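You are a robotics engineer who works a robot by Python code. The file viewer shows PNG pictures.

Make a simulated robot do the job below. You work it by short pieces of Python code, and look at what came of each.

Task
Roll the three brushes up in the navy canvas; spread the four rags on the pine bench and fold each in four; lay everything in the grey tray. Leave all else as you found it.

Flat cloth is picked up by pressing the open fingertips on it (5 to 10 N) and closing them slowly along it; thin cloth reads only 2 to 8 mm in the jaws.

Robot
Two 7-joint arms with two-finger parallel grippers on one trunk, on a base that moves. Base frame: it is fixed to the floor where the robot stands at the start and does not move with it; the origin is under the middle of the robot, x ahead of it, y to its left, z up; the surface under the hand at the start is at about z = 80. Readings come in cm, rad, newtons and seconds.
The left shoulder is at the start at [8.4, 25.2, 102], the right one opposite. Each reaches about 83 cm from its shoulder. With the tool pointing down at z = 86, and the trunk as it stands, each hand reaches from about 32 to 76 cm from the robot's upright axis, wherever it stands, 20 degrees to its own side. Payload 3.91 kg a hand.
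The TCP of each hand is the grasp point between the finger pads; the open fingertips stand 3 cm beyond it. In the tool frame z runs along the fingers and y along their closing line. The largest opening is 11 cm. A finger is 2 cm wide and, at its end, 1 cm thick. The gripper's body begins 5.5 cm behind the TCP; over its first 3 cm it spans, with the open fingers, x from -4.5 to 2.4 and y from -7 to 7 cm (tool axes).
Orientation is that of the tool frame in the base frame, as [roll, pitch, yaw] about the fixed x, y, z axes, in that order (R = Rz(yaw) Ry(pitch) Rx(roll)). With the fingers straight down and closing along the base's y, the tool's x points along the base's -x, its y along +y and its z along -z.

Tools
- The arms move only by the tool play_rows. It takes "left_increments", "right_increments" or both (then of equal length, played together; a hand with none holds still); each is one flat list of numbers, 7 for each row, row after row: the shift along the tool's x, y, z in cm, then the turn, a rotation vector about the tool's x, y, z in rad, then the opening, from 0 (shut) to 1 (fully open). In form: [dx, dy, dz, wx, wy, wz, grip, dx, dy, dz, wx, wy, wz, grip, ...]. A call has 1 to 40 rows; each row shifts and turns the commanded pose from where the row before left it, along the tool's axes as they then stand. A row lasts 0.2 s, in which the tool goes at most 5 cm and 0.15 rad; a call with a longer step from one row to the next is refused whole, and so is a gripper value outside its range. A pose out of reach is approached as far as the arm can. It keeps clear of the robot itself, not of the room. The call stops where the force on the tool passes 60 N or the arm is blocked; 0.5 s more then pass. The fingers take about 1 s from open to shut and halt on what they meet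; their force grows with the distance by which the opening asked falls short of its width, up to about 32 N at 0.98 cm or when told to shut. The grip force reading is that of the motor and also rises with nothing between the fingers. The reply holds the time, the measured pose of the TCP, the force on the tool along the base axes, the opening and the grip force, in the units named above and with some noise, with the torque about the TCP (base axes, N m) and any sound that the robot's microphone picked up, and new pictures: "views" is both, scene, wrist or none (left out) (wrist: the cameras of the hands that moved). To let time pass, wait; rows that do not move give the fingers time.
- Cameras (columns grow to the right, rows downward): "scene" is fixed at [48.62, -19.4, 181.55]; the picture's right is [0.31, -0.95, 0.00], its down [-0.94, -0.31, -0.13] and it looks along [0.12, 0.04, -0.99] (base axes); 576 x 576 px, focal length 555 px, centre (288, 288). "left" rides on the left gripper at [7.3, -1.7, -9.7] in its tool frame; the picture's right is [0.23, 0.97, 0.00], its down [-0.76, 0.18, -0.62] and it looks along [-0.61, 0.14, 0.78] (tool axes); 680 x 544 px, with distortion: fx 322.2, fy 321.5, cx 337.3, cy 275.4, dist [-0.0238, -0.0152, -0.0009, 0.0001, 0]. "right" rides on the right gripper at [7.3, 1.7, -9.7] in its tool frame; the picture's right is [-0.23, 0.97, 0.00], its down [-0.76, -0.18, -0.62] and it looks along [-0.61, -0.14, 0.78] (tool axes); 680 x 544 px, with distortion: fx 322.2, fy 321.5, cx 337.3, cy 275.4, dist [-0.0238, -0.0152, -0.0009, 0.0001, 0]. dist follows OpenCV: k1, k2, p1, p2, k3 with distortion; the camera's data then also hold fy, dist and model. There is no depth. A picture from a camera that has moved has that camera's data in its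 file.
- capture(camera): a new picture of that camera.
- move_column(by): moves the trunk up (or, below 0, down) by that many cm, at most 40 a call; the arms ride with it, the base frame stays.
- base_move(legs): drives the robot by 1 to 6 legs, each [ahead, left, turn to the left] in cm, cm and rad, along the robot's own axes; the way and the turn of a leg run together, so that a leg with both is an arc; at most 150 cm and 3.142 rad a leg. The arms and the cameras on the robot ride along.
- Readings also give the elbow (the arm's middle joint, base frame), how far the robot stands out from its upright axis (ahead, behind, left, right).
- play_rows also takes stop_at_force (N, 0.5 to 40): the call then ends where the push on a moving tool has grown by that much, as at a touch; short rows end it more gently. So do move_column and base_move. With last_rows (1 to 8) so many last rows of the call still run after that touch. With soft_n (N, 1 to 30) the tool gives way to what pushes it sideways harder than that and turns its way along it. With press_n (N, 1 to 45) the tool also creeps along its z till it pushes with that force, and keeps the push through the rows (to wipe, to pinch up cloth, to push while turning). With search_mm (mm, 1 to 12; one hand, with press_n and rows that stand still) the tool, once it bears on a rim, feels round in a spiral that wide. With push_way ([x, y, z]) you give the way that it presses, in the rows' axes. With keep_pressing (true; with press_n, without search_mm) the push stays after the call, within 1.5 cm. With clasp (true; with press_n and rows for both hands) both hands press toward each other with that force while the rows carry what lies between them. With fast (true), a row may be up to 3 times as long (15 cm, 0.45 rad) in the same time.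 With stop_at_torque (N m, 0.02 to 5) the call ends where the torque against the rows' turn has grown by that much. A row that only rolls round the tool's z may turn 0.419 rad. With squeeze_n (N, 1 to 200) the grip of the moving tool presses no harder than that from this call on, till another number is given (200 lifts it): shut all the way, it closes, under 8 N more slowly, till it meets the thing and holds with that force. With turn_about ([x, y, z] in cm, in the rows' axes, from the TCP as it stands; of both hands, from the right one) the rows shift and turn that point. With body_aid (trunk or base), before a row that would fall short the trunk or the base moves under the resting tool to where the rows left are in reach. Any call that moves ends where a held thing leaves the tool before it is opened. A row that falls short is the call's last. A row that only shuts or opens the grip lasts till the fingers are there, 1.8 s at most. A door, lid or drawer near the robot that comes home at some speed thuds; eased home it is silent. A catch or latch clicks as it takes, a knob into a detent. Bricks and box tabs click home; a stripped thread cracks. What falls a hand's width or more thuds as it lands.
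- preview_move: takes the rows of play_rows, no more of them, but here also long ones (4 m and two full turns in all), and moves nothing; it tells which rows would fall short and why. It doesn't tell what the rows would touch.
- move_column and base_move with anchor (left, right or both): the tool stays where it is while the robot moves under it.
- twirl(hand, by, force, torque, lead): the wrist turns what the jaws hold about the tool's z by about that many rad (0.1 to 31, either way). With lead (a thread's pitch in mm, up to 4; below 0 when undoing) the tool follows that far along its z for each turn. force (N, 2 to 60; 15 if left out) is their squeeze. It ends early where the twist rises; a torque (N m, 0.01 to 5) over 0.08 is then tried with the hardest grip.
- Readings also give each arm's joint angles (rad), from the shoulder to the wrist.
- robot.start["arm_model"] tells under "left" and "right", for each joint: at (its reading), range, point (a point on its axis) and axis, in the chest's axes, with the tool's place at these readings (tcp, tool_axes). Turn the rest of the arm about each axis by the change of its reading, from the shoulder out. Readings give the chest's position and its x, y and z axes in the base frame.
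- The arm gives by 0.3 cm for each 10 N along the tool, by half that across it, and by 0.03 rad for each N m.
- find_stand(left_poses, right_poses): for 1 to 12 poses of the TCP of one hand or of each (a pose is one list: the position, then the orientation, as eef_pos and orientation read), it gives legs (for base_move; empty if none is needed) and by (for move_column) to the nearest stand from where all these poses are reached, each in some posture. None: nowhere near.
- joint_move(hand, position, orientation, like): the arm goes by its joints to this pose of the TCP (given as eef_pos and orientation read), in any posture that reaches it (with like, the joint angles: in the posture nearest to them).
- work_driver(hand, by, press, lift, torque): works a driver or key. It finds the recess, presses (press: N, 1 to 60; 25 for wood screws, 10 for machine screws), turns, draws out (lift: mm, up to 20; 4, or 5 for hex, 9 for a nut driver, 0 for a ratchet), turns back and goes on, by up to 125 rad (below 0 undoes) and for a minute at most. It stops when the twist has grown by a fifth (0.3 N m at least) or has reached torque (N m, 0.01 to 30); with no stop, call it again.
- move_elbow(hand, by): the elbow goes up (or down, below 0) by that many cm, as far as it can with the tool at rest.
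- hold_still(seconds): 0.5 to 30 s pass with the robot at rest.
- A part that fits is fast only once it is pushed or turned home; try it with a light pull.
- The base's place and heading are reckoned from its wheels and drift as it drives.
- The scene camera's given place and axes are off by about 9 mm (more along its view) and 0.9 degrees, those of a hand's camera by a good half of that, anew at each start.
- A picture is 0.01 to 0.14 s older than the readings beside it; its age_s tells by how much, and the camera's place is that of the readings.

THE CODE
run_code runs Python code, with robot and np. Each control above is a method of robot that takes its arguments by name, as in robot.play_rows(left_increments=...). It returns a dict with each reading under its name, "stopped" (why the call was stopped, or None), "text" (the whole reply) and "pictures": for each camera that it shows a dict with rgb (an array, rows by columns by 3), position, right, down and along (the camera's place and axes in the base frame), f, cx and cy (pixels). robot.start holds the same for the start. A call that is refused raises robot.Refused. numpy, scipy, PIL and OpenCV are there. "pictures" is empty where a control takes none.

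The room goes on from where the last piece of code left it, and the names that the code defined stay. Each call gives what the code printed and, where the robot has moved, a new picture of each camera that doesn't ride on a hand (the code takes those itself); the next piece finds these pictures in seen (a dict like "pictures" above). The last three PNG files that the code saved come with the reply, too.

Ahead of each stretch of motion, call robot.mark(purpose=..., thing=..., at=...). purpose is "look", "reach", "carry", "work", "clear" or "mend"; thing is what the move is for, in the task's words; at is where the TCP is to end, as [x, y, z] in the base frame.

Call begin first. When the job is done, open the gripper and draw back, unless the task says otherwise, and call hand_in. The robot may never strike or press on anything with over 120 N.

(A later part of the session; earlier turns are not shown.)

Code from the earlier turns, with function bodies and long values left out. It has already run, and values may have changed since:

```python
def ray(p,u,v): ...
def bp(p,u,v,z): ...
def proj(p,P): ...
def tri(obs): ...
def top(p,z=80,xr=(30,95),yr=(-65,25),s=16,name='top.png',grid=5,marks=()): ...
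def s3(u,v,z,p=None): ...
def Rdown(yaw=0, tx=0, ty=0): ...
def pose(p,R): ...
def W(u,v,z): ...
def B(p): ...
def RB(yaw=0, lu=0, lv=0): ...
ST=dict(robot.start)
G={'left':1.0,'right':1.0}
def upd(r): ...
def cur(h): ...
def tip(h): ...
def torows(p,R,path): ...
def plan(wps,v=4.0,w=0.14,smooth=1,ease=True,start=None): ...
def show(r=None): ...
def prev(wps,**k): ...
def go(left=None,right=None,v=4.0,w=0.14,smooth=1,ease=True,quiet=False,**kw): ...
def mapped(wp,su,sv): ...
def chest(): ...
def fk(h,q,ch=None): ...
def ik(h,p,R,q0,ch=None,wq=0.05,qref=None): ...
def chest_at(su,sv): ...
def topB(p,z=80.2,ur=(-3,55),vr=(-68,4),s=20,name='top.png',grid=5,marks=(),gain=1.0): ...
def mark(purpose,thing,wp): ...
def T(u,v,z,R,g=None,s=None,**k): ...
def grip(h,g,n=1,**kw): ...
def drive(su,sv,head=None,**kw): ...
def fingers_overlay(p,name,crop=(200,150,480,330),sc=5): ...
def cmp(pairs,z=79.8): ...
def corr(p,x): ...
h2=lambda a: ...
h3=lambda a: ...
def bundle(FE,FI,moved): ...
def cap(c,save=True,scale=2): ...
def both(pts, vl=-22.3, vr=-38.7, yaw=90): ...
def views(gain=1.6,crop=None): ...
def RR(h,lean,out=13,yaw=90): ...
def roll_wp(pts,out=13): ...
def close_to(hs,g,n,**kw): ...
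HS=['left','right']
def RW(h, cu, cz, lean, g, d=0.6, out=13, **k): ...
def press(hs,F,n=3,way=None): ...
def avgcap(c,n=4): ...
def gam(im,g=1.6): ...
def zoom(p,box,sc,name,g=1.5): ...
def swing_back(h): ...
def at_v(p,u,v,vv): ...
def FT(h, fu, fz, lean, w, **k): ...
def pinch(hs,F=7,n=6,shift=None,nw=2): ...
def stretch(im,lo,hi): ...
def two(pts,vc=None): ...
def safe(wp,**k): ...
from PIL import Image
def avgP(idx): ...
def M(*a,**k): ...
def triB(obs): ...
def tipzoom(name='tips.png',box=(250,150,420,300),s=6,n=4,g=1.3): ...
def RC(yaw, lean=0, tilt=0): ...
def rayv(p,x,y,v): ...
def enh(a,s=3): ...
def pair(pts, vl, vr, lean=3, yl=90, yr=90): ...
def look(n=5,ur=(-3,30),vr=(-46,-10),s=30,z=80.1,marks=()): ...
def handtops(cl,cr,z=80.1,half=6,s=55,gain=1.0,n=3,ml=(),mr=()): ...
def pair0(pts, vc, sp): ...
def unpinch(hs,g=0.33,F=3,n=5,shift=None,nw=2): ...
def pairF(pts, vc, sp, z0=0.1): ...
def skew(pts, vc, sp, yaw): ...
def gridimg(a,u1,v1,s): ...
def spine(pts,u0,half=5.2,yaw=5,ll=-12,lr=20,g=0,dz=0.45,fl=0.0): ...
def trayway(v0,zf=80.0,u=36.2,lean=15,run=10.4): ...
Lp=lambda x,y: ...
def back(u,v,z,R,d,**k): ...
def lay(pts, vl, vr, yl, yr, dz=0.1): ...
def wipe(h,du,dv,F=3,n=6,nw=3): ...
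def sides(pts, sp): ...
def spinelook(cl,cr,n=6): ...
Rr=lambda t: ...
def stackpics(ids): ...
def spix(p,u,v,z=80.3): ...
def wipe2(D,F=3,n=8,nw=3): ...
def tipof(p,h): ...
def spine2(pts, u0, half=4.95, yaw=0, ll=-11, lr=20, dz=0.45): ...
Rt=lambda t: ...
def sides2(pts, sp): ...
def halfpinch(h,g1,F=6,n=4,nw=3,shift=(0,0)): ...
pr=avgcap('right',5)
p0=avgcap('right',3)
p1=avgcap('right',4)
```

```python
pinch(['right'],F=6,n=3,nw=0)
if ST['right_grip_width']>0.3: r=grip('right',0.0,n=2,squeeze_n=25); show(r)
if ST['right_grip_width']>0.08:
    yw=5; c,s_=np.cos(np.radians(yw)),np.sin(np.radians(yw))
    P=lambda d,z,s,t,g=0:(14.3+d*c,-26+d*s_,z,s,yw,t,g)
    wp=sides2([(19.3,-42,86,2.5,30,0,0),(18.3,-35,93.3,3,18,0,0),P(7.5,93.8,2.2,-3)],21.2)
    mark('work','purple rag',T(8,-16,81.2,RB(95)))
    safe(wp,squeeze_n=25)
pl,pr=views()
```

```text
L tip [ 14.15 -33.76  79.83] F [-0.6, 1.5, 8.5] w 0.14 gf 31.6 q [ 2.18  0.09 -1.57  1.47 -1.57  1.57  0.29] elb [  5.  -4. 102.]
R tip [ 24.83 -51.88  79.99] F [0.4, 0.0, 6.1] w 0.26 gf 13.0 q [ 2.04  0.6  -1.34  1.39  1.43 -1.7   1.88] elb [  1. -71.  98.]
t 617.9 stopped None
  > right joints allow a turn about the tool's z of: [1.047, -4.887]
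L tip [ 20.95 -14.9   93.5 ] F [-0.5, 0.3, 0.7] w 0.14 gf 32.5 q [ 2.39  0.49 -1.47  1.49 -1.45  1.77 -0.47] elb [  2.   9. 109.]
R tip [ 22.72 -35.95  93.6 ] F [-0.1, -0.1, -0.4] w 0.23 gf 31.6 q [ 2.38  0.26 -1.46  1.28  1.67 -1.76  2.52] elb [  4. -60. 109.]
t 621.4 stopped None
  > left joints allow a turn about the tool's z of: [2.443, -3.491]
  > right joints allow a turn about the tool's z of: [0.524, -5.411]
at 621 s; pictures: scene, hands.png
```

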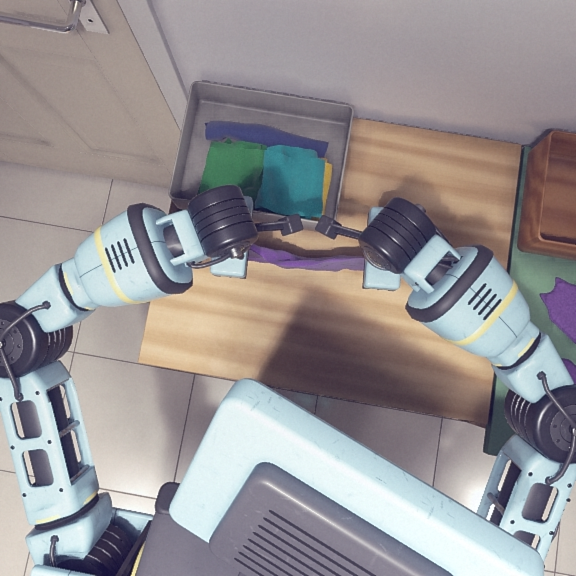

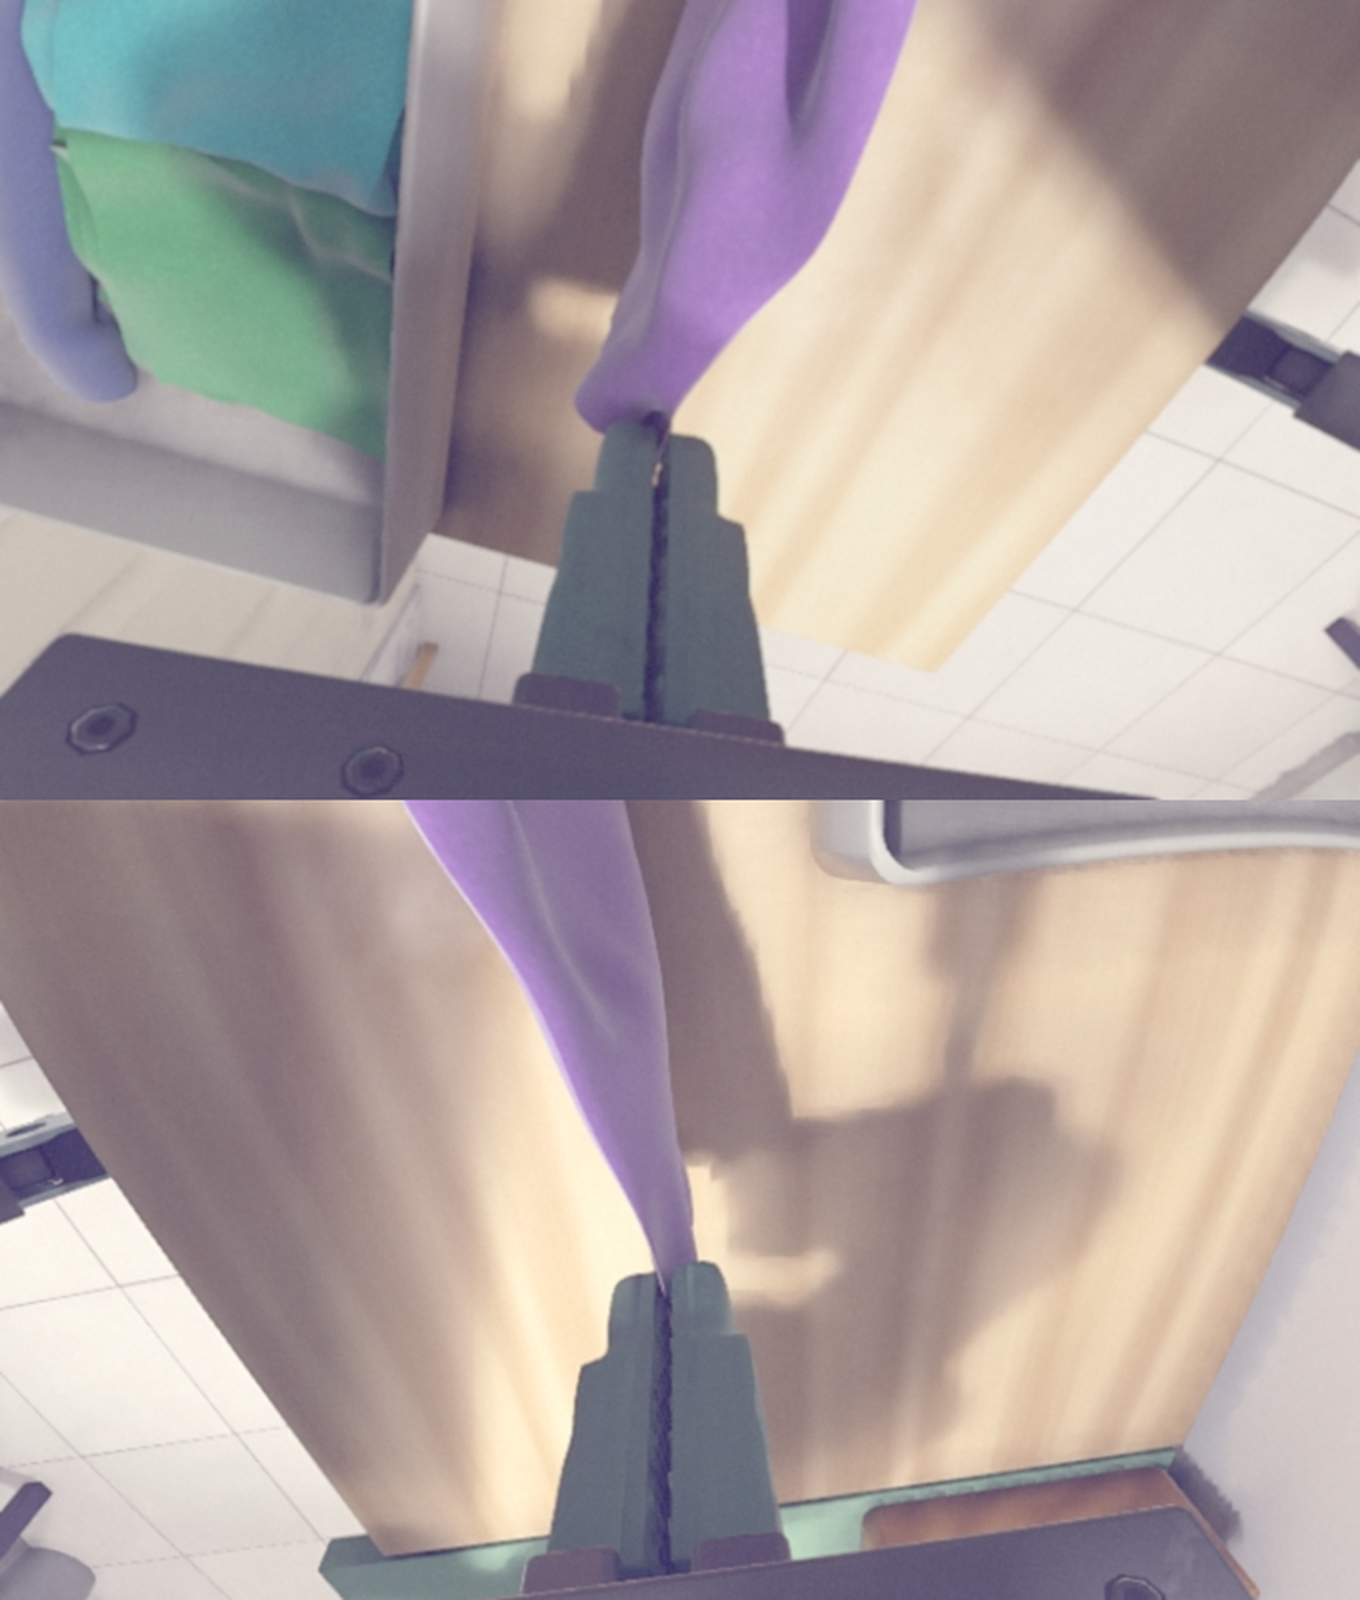

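```python
wp=sides2([P(6,91.3,1.5,-8),P(1.7,87.8,2,-12),P(-3.3,83.4,2,-14),P(-5.5,81.2,1.2,-15)],21.3)
safe(wp)
pl,pr=views(); ps=look(vr=(-44,-6))
```

```text
L tip [  7.79 -15.92  81.23] F [-0.6, 0.2, 0.4] w 0.14 gf 31.8 q [ 2.24  0.68 -1.61  2.27 -1.79  1.56  0.1 ] elb [ -1.  14. 103.]
R tip [  9.72 -37.    81.39] F [-0.1, 0.0, -0.2] w 0.23 gf 32.1 q [ 1.9   0.47 -1.24  2.12  1.19 -1.84  3.01] elb [  2. -67.  94.]
t 625.1 stopped None
  > left joints allow a turn about the tool's z of: [3.142, -2.967]
  > right joints allow a turn about the tool's z of: [0.0, -6.109]
at 625 s; pictures: scene, hands.png, top.png
```

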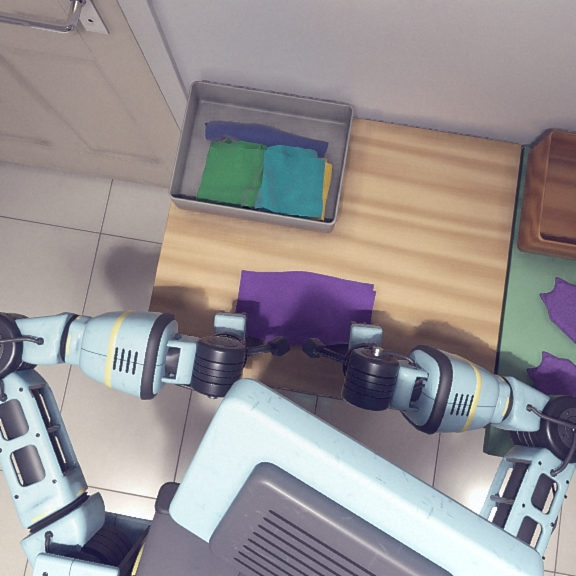

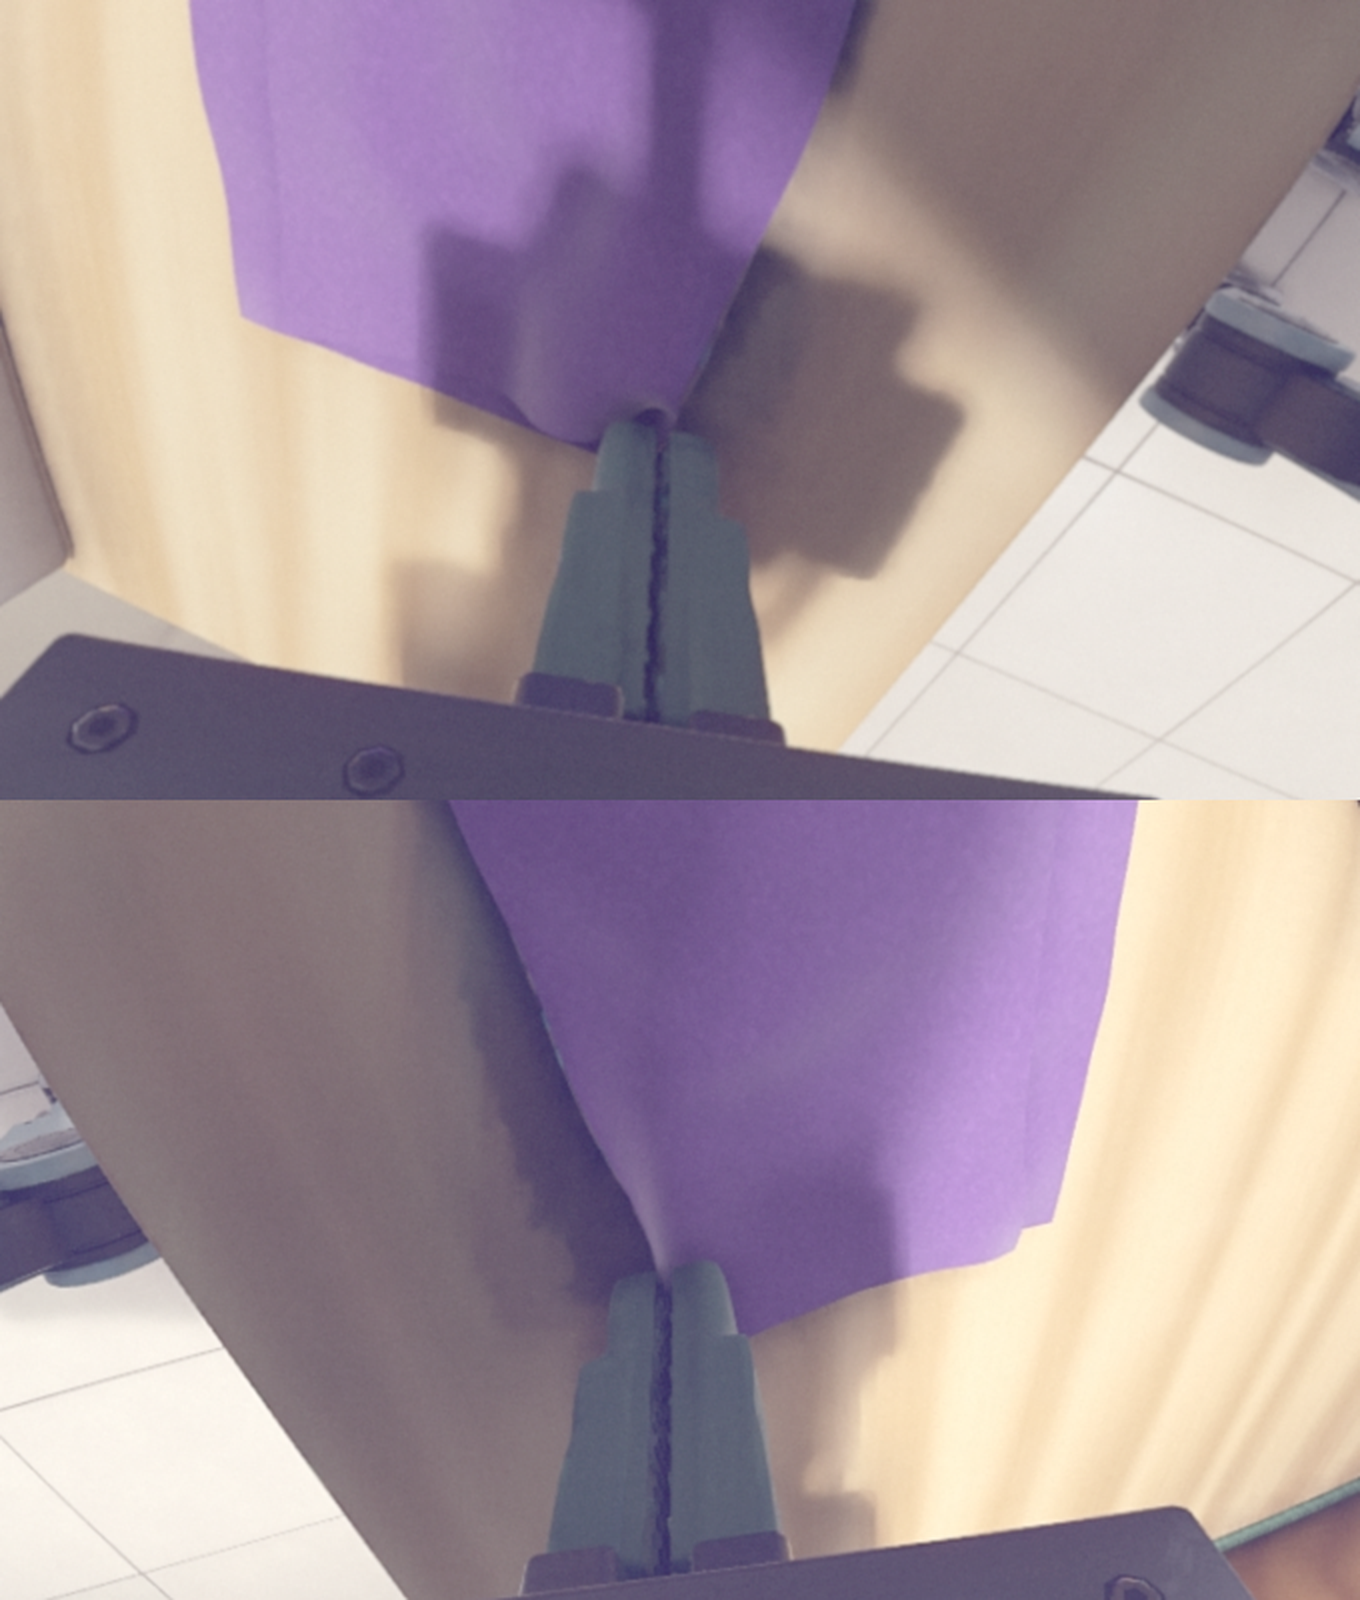

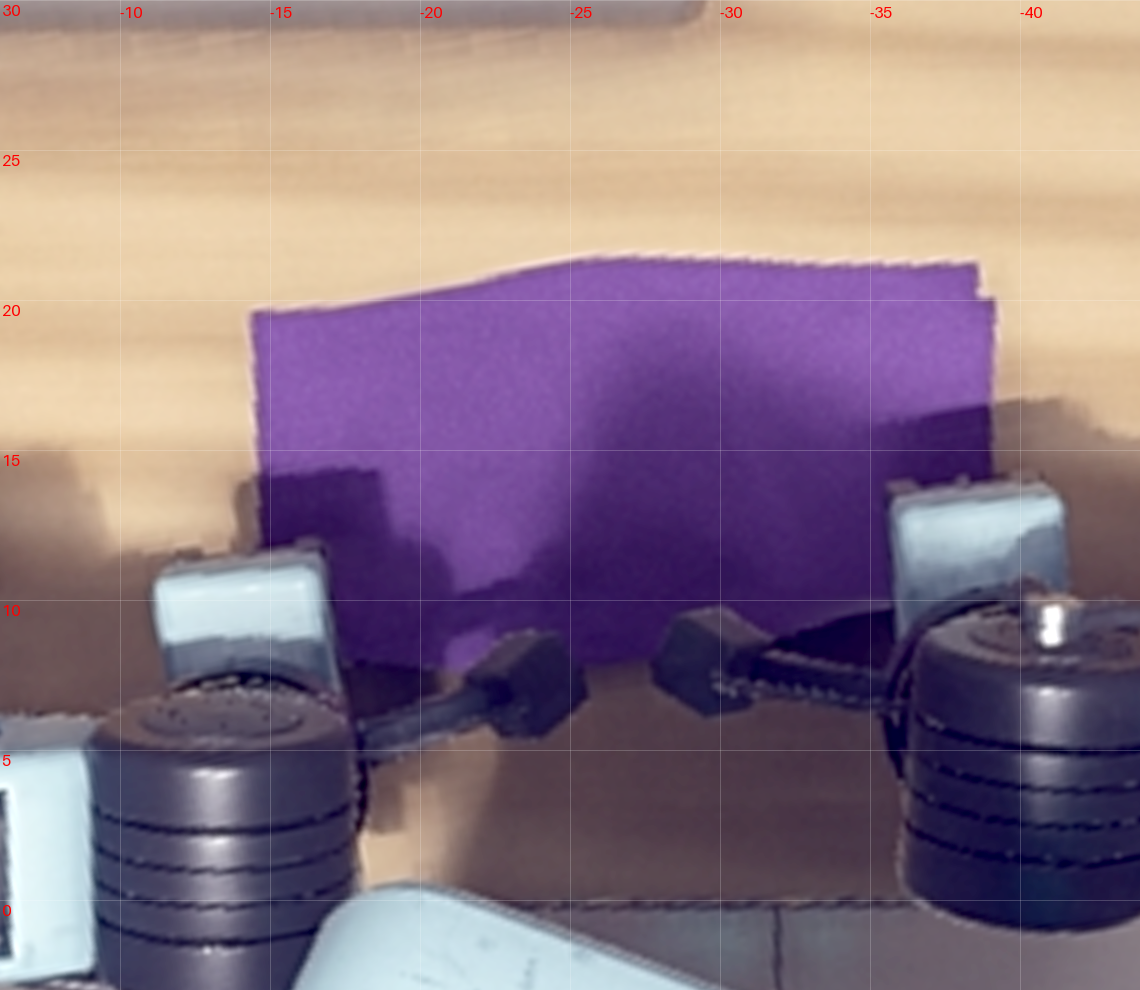

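```python
w=sides2([P(-6.0,81.1,0.5,-15,0.2),P(-6.9,84,2,-14,0.25)],21.3)
for h in HS: w[h][0]['n']=3
w['left']+=[T(14.5,-19,86.5,RB(48,0,0),g=0.33),T(20.6,-26.3,84,RC(4,-12),g=0.33)]
w['right']+=[T(7.5,-35,86,RB(-42,-16,0),g=0.33),T(7.2,-27.0,84,RC(4,20),g=0.33)]
w['right'][1]=T(8.3,-37.2,84.1,RB(-80,-14,-1),g=0.25,s=2)
mark('reach','purple rag',T(20.2,-26,80.3,RC(4,-12)))
safe(w)
pl,pr=spinelook((20,-26),(8,-26)); views(); ps=look(vr=(-44,-6))
```

```text
L tip [ 20.65 -26.26  84.02] F [-0.4, 0.3, 0.6] w 3.69 gf 0.0 q [ 2.21  0.14 -1.5   1.1  -1.39  1.76 -2.09] elb [  5.  -3. 103.]
R tip [  7.18 -27.    84.03] F [-0.5, 0.1, -0.1] w 3.5 gf 0.0 q [ 2.21  0.18 -1.5   2.03  1.29 -1.69  1.75] elb [  5. -58. 103.]
t 629.6 stopped None
  > left joints allow a turn about the tool's z of: [0.873, -5.236]
  > right joints allow a turn about the tool's z of: [1.396, -4.712]
at 630 s; pictures: scene, z.png, hands.png, top.png
```

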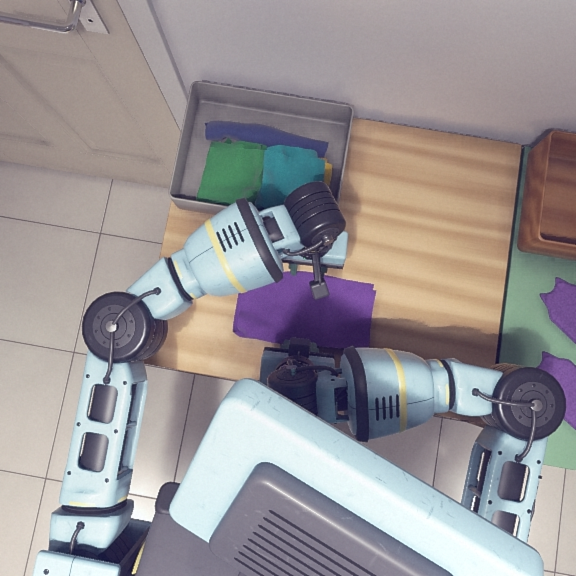

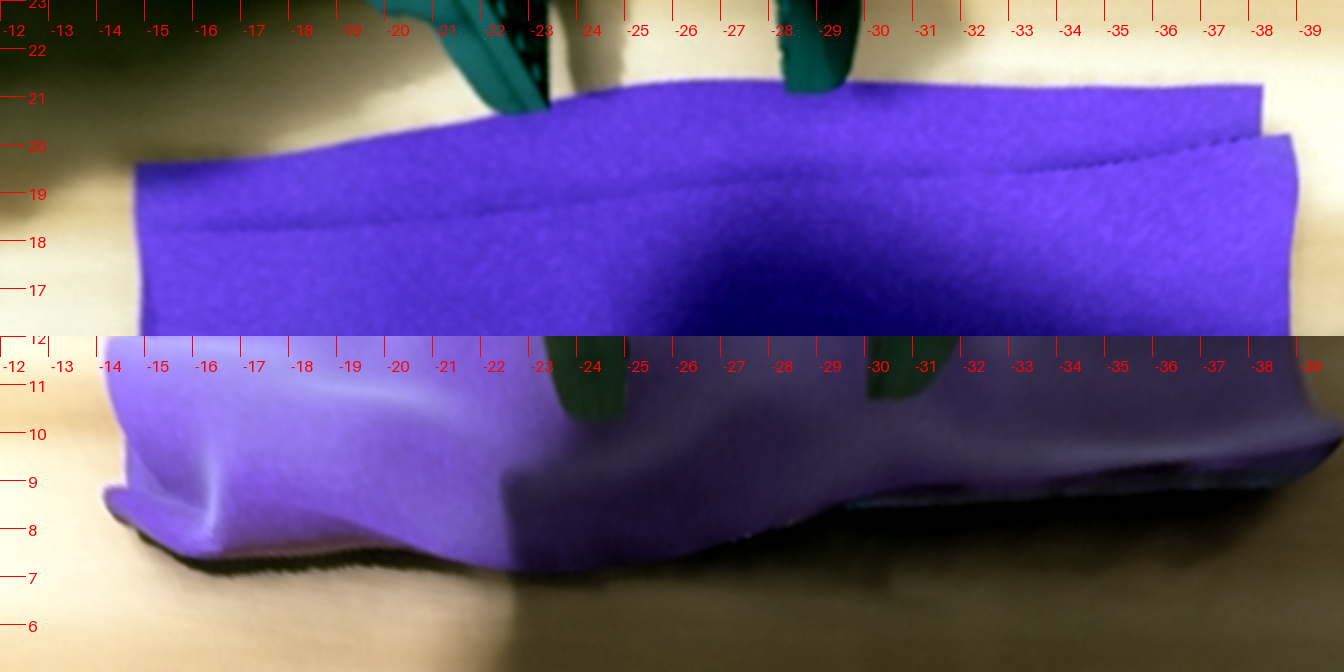

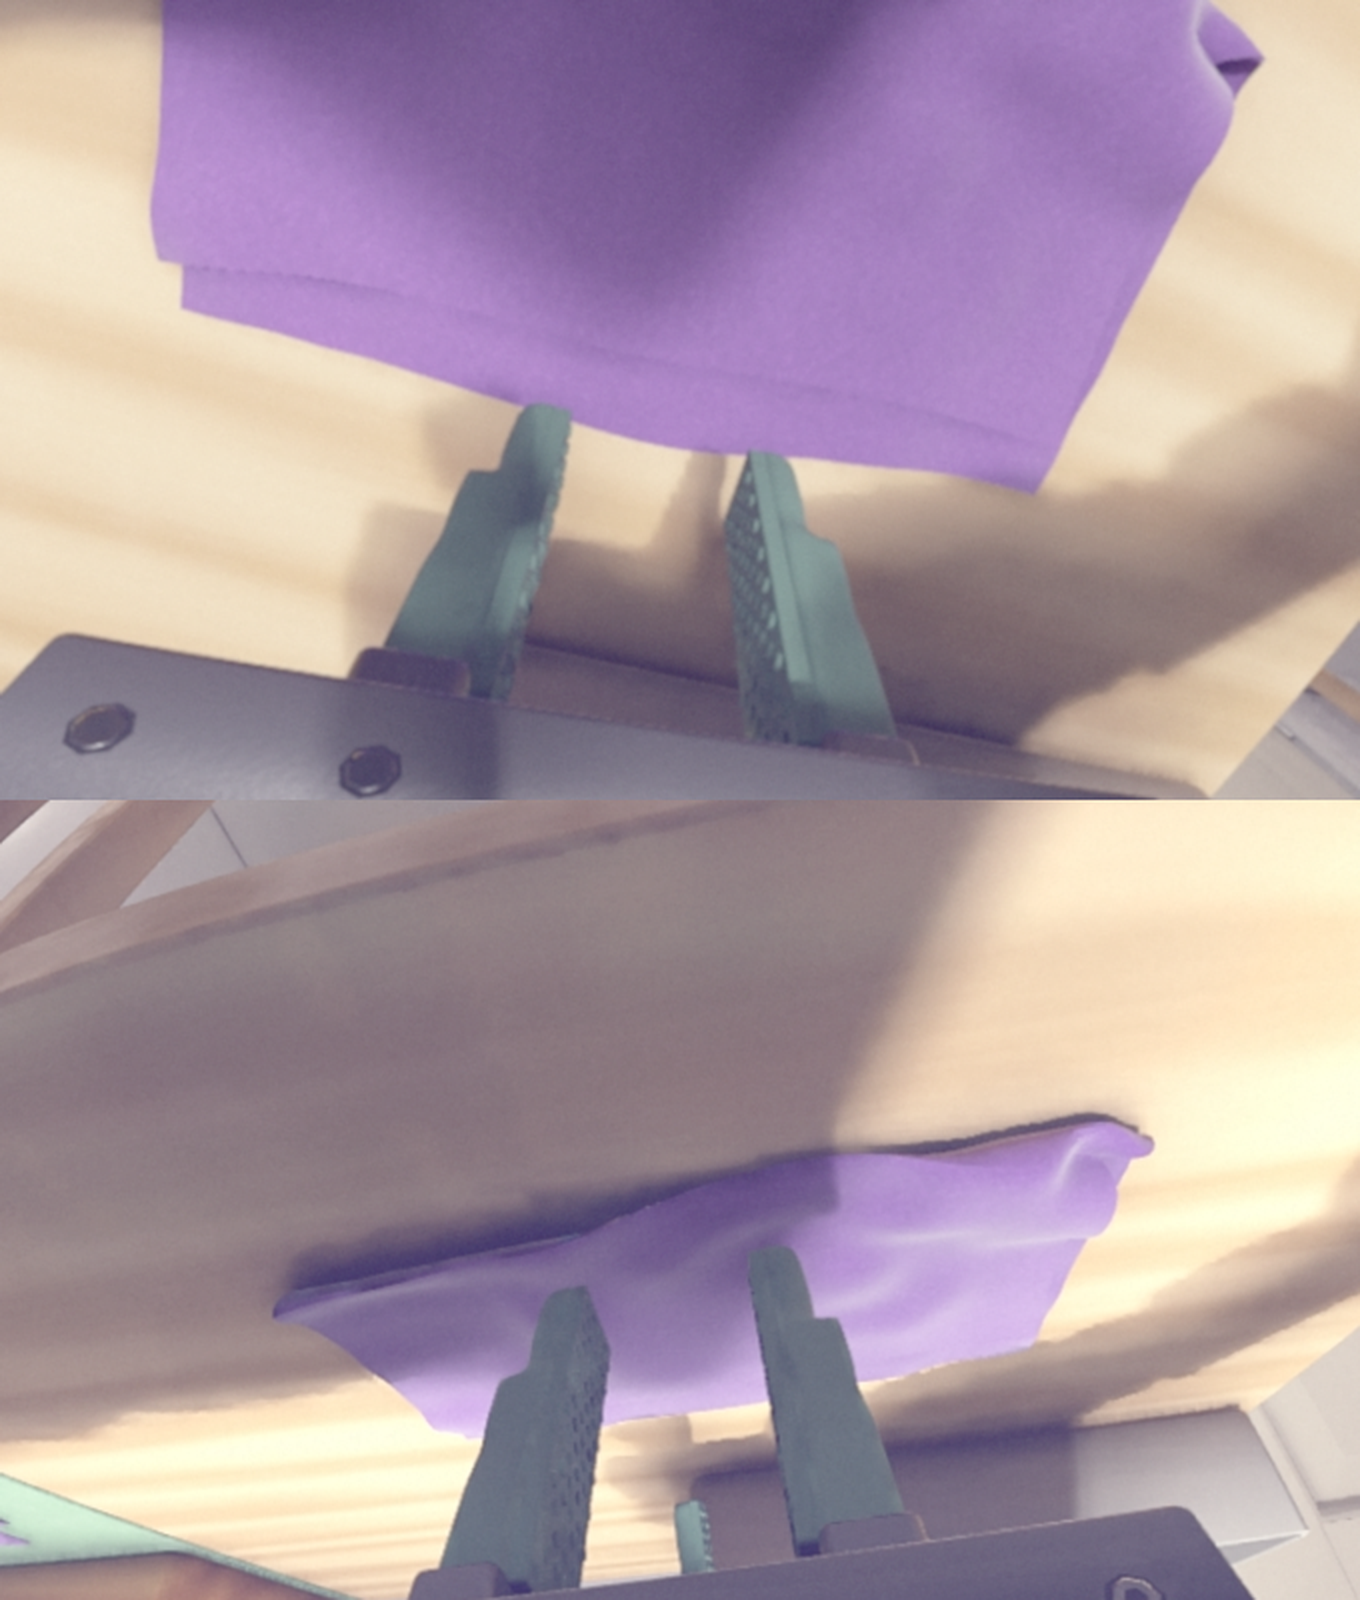

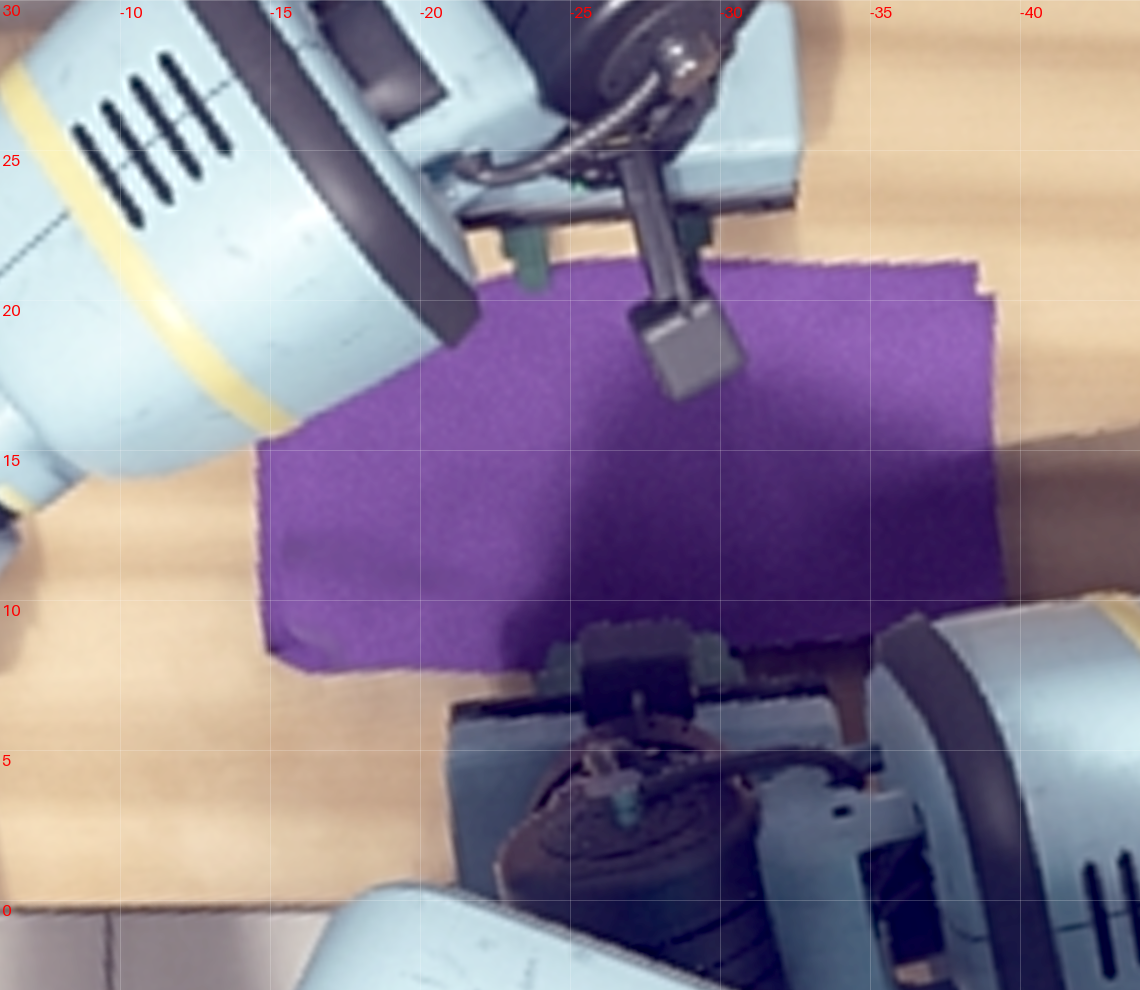

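```python
safe({'left':[T(19.05,-25.6,80.5,RC(3,-12),g=0.33,s=1.5)],'right':[T(7.7,-26.0,82.0,RC(3,20),g=0.33,s=1.5)]},quiet=True)
p0=avgcap('left',3)
pinch(['left'],F=7,n=7,nw=3,shift={'left':(-0.2,0.0)})
pl=avgcap('left',6)
Image.fromarray(np.vstack([np.array(enh(p['rgb'][120:340,180:500],4)) for p in (p0,pl)])).save('a.png')
pl,pr=spinelook((20,-26),(8,-26))
```

```text
L tip [ 18.74 -25.62  79.92] F [0.1, 2.1, 7.1] w 0.31 gf 32.6 q [ 2.15  0.2  -1.52  1.24 -1.44  1.7  -2.04] elb [  5.  -1. 101.]
R tip [  7.68 -26.02  81.98] F [-0.2, -0.2, 0.0] w 3.5 gf 0.0 q [ 2.18  0.16 -1.54  1.99  1.24 -1.67  1.75] elb [  5. -57. 102.]
t 639.5 stopped None
  > left joints allow a turn about the tool's z of: [0.873, -5.061]
at 640 s; pictures: scene, a.png, z.png
```

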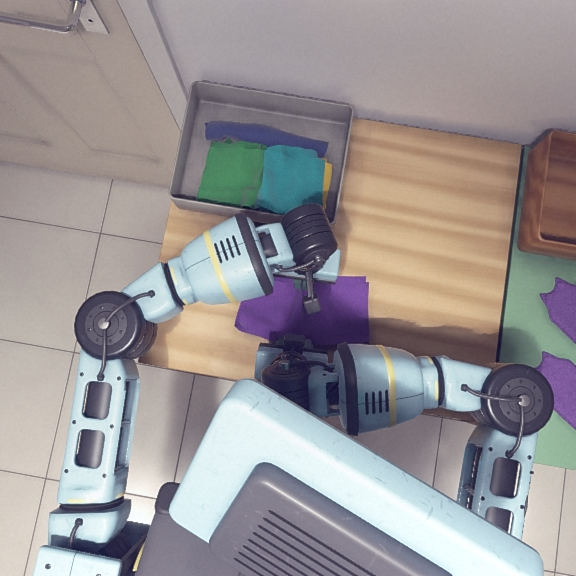

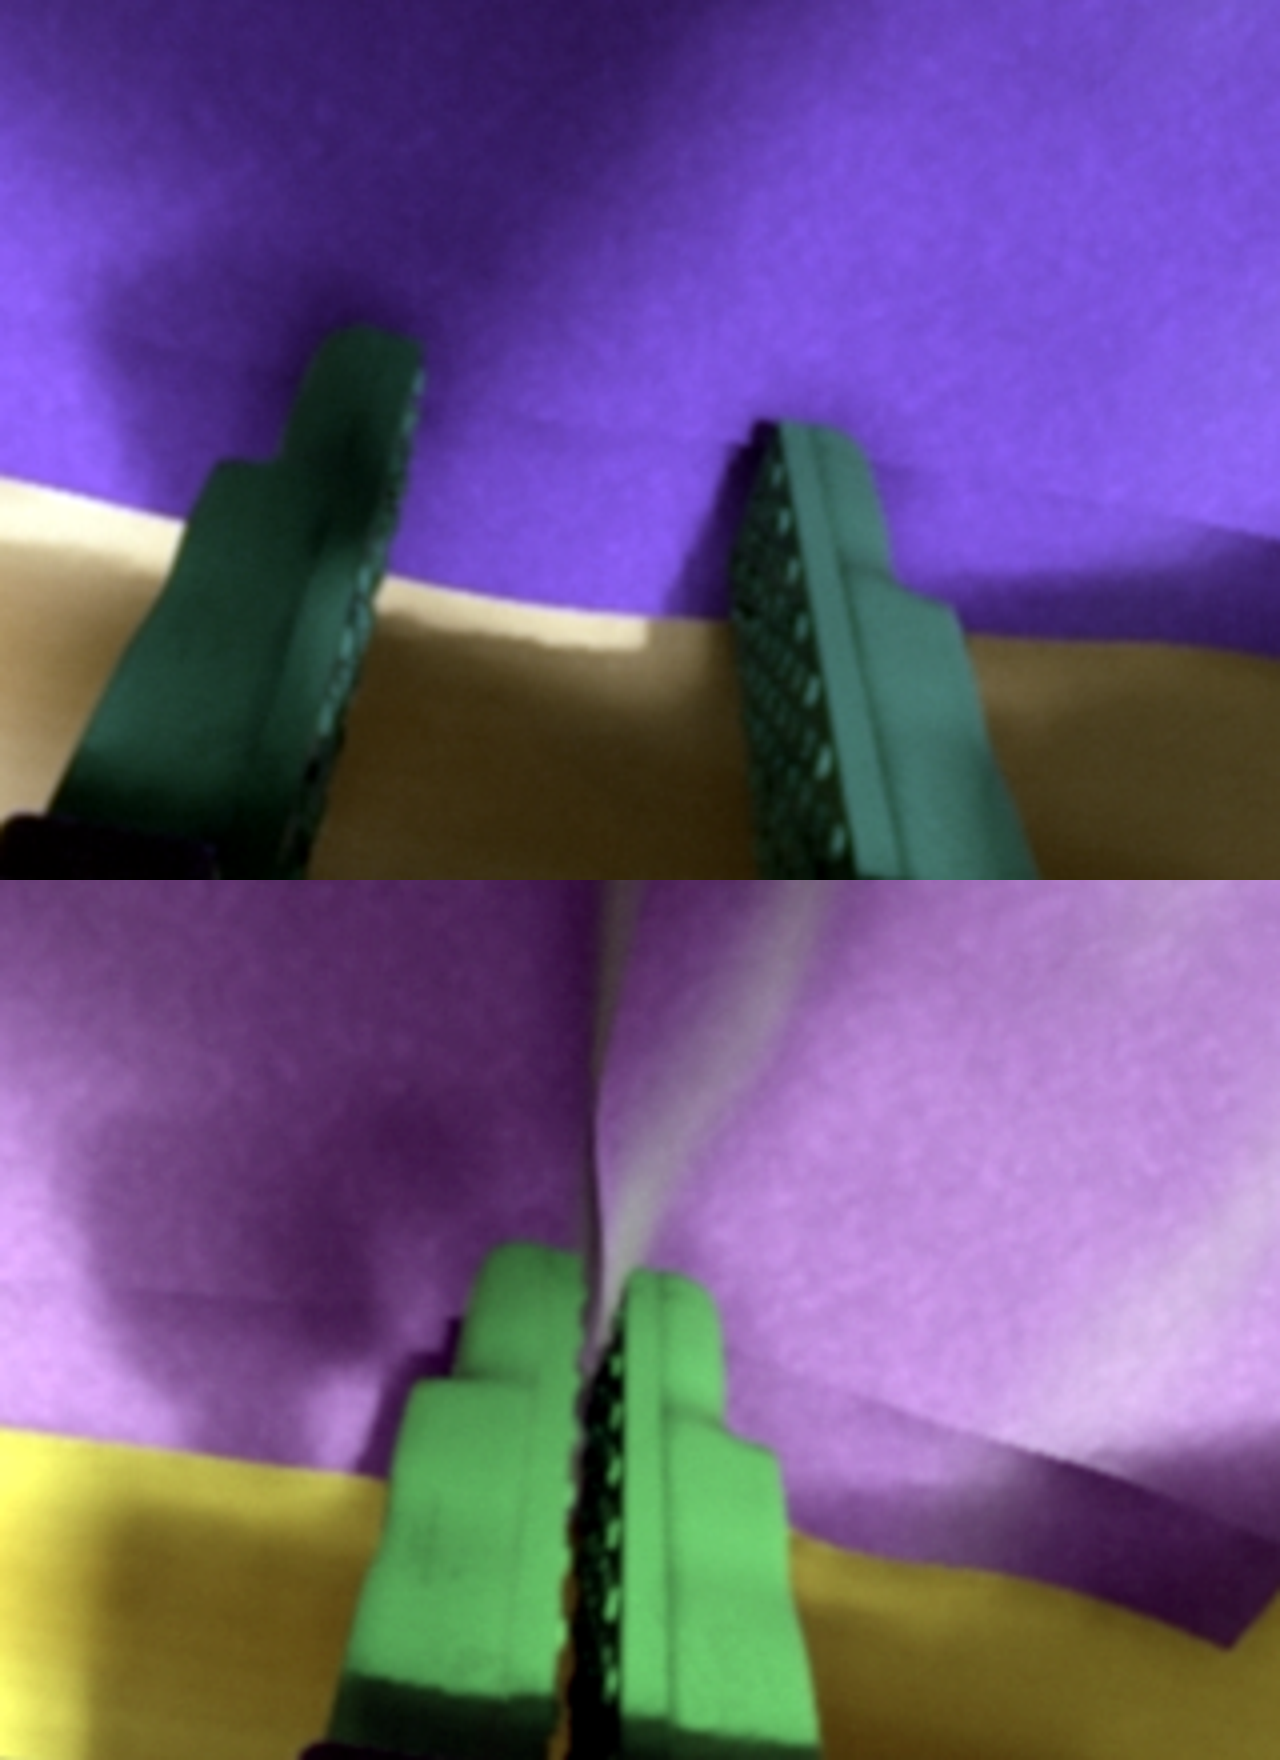

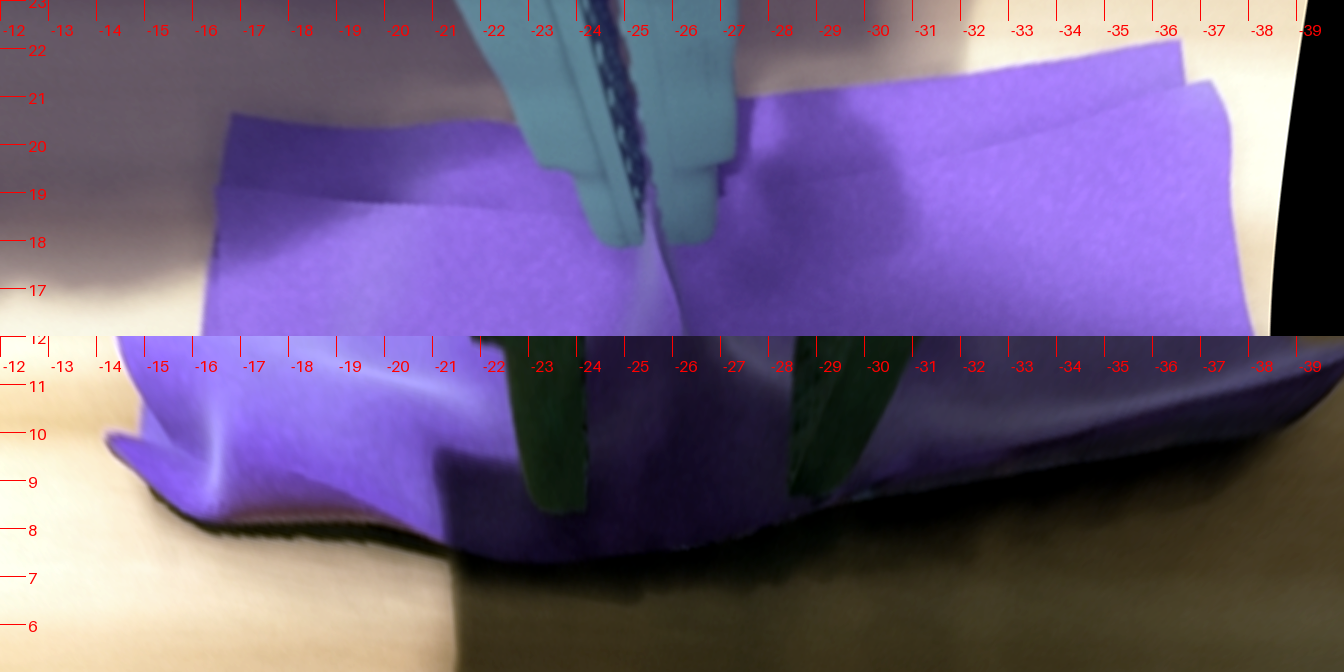

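```python
safe({'right':[T(8.5,-25.8,80.8,RC(5,20),g=0.33,s=1.3)]},quiet=True)
pinch(['right'],F=7,n=7,nw=3,shift={'right':(0.1,0.0)})
if ST['right_grip_width']>0.45: r=grip('right',0.0,n=2,squeeze_n=25); show(r)
pl,pr=views()
```

```text
L tip [ 18.7  -25.65  79.93] F [0.0, 1.6, 6.6] w 0.31 gf 31.7 q [ 2.15  0.2  -1.52  1.24 -1.43  1.7  -2.04] elb [  5.  -1. 101.]
R tip [  8.84 -25.78  80.4 ] F [-0.2, -1.1, 6.2] w 0.29 gf 31.9 q [ 2.16  0.16 -1.57  1.96  1.2  -1.62  1.71] elb [  5. -57. 101.]
t 644.4 stopped None
  > right joints allow a turn about the tool's z of: [1.396, -4.712]
at 644 s; pictures: scene, hands.png
```

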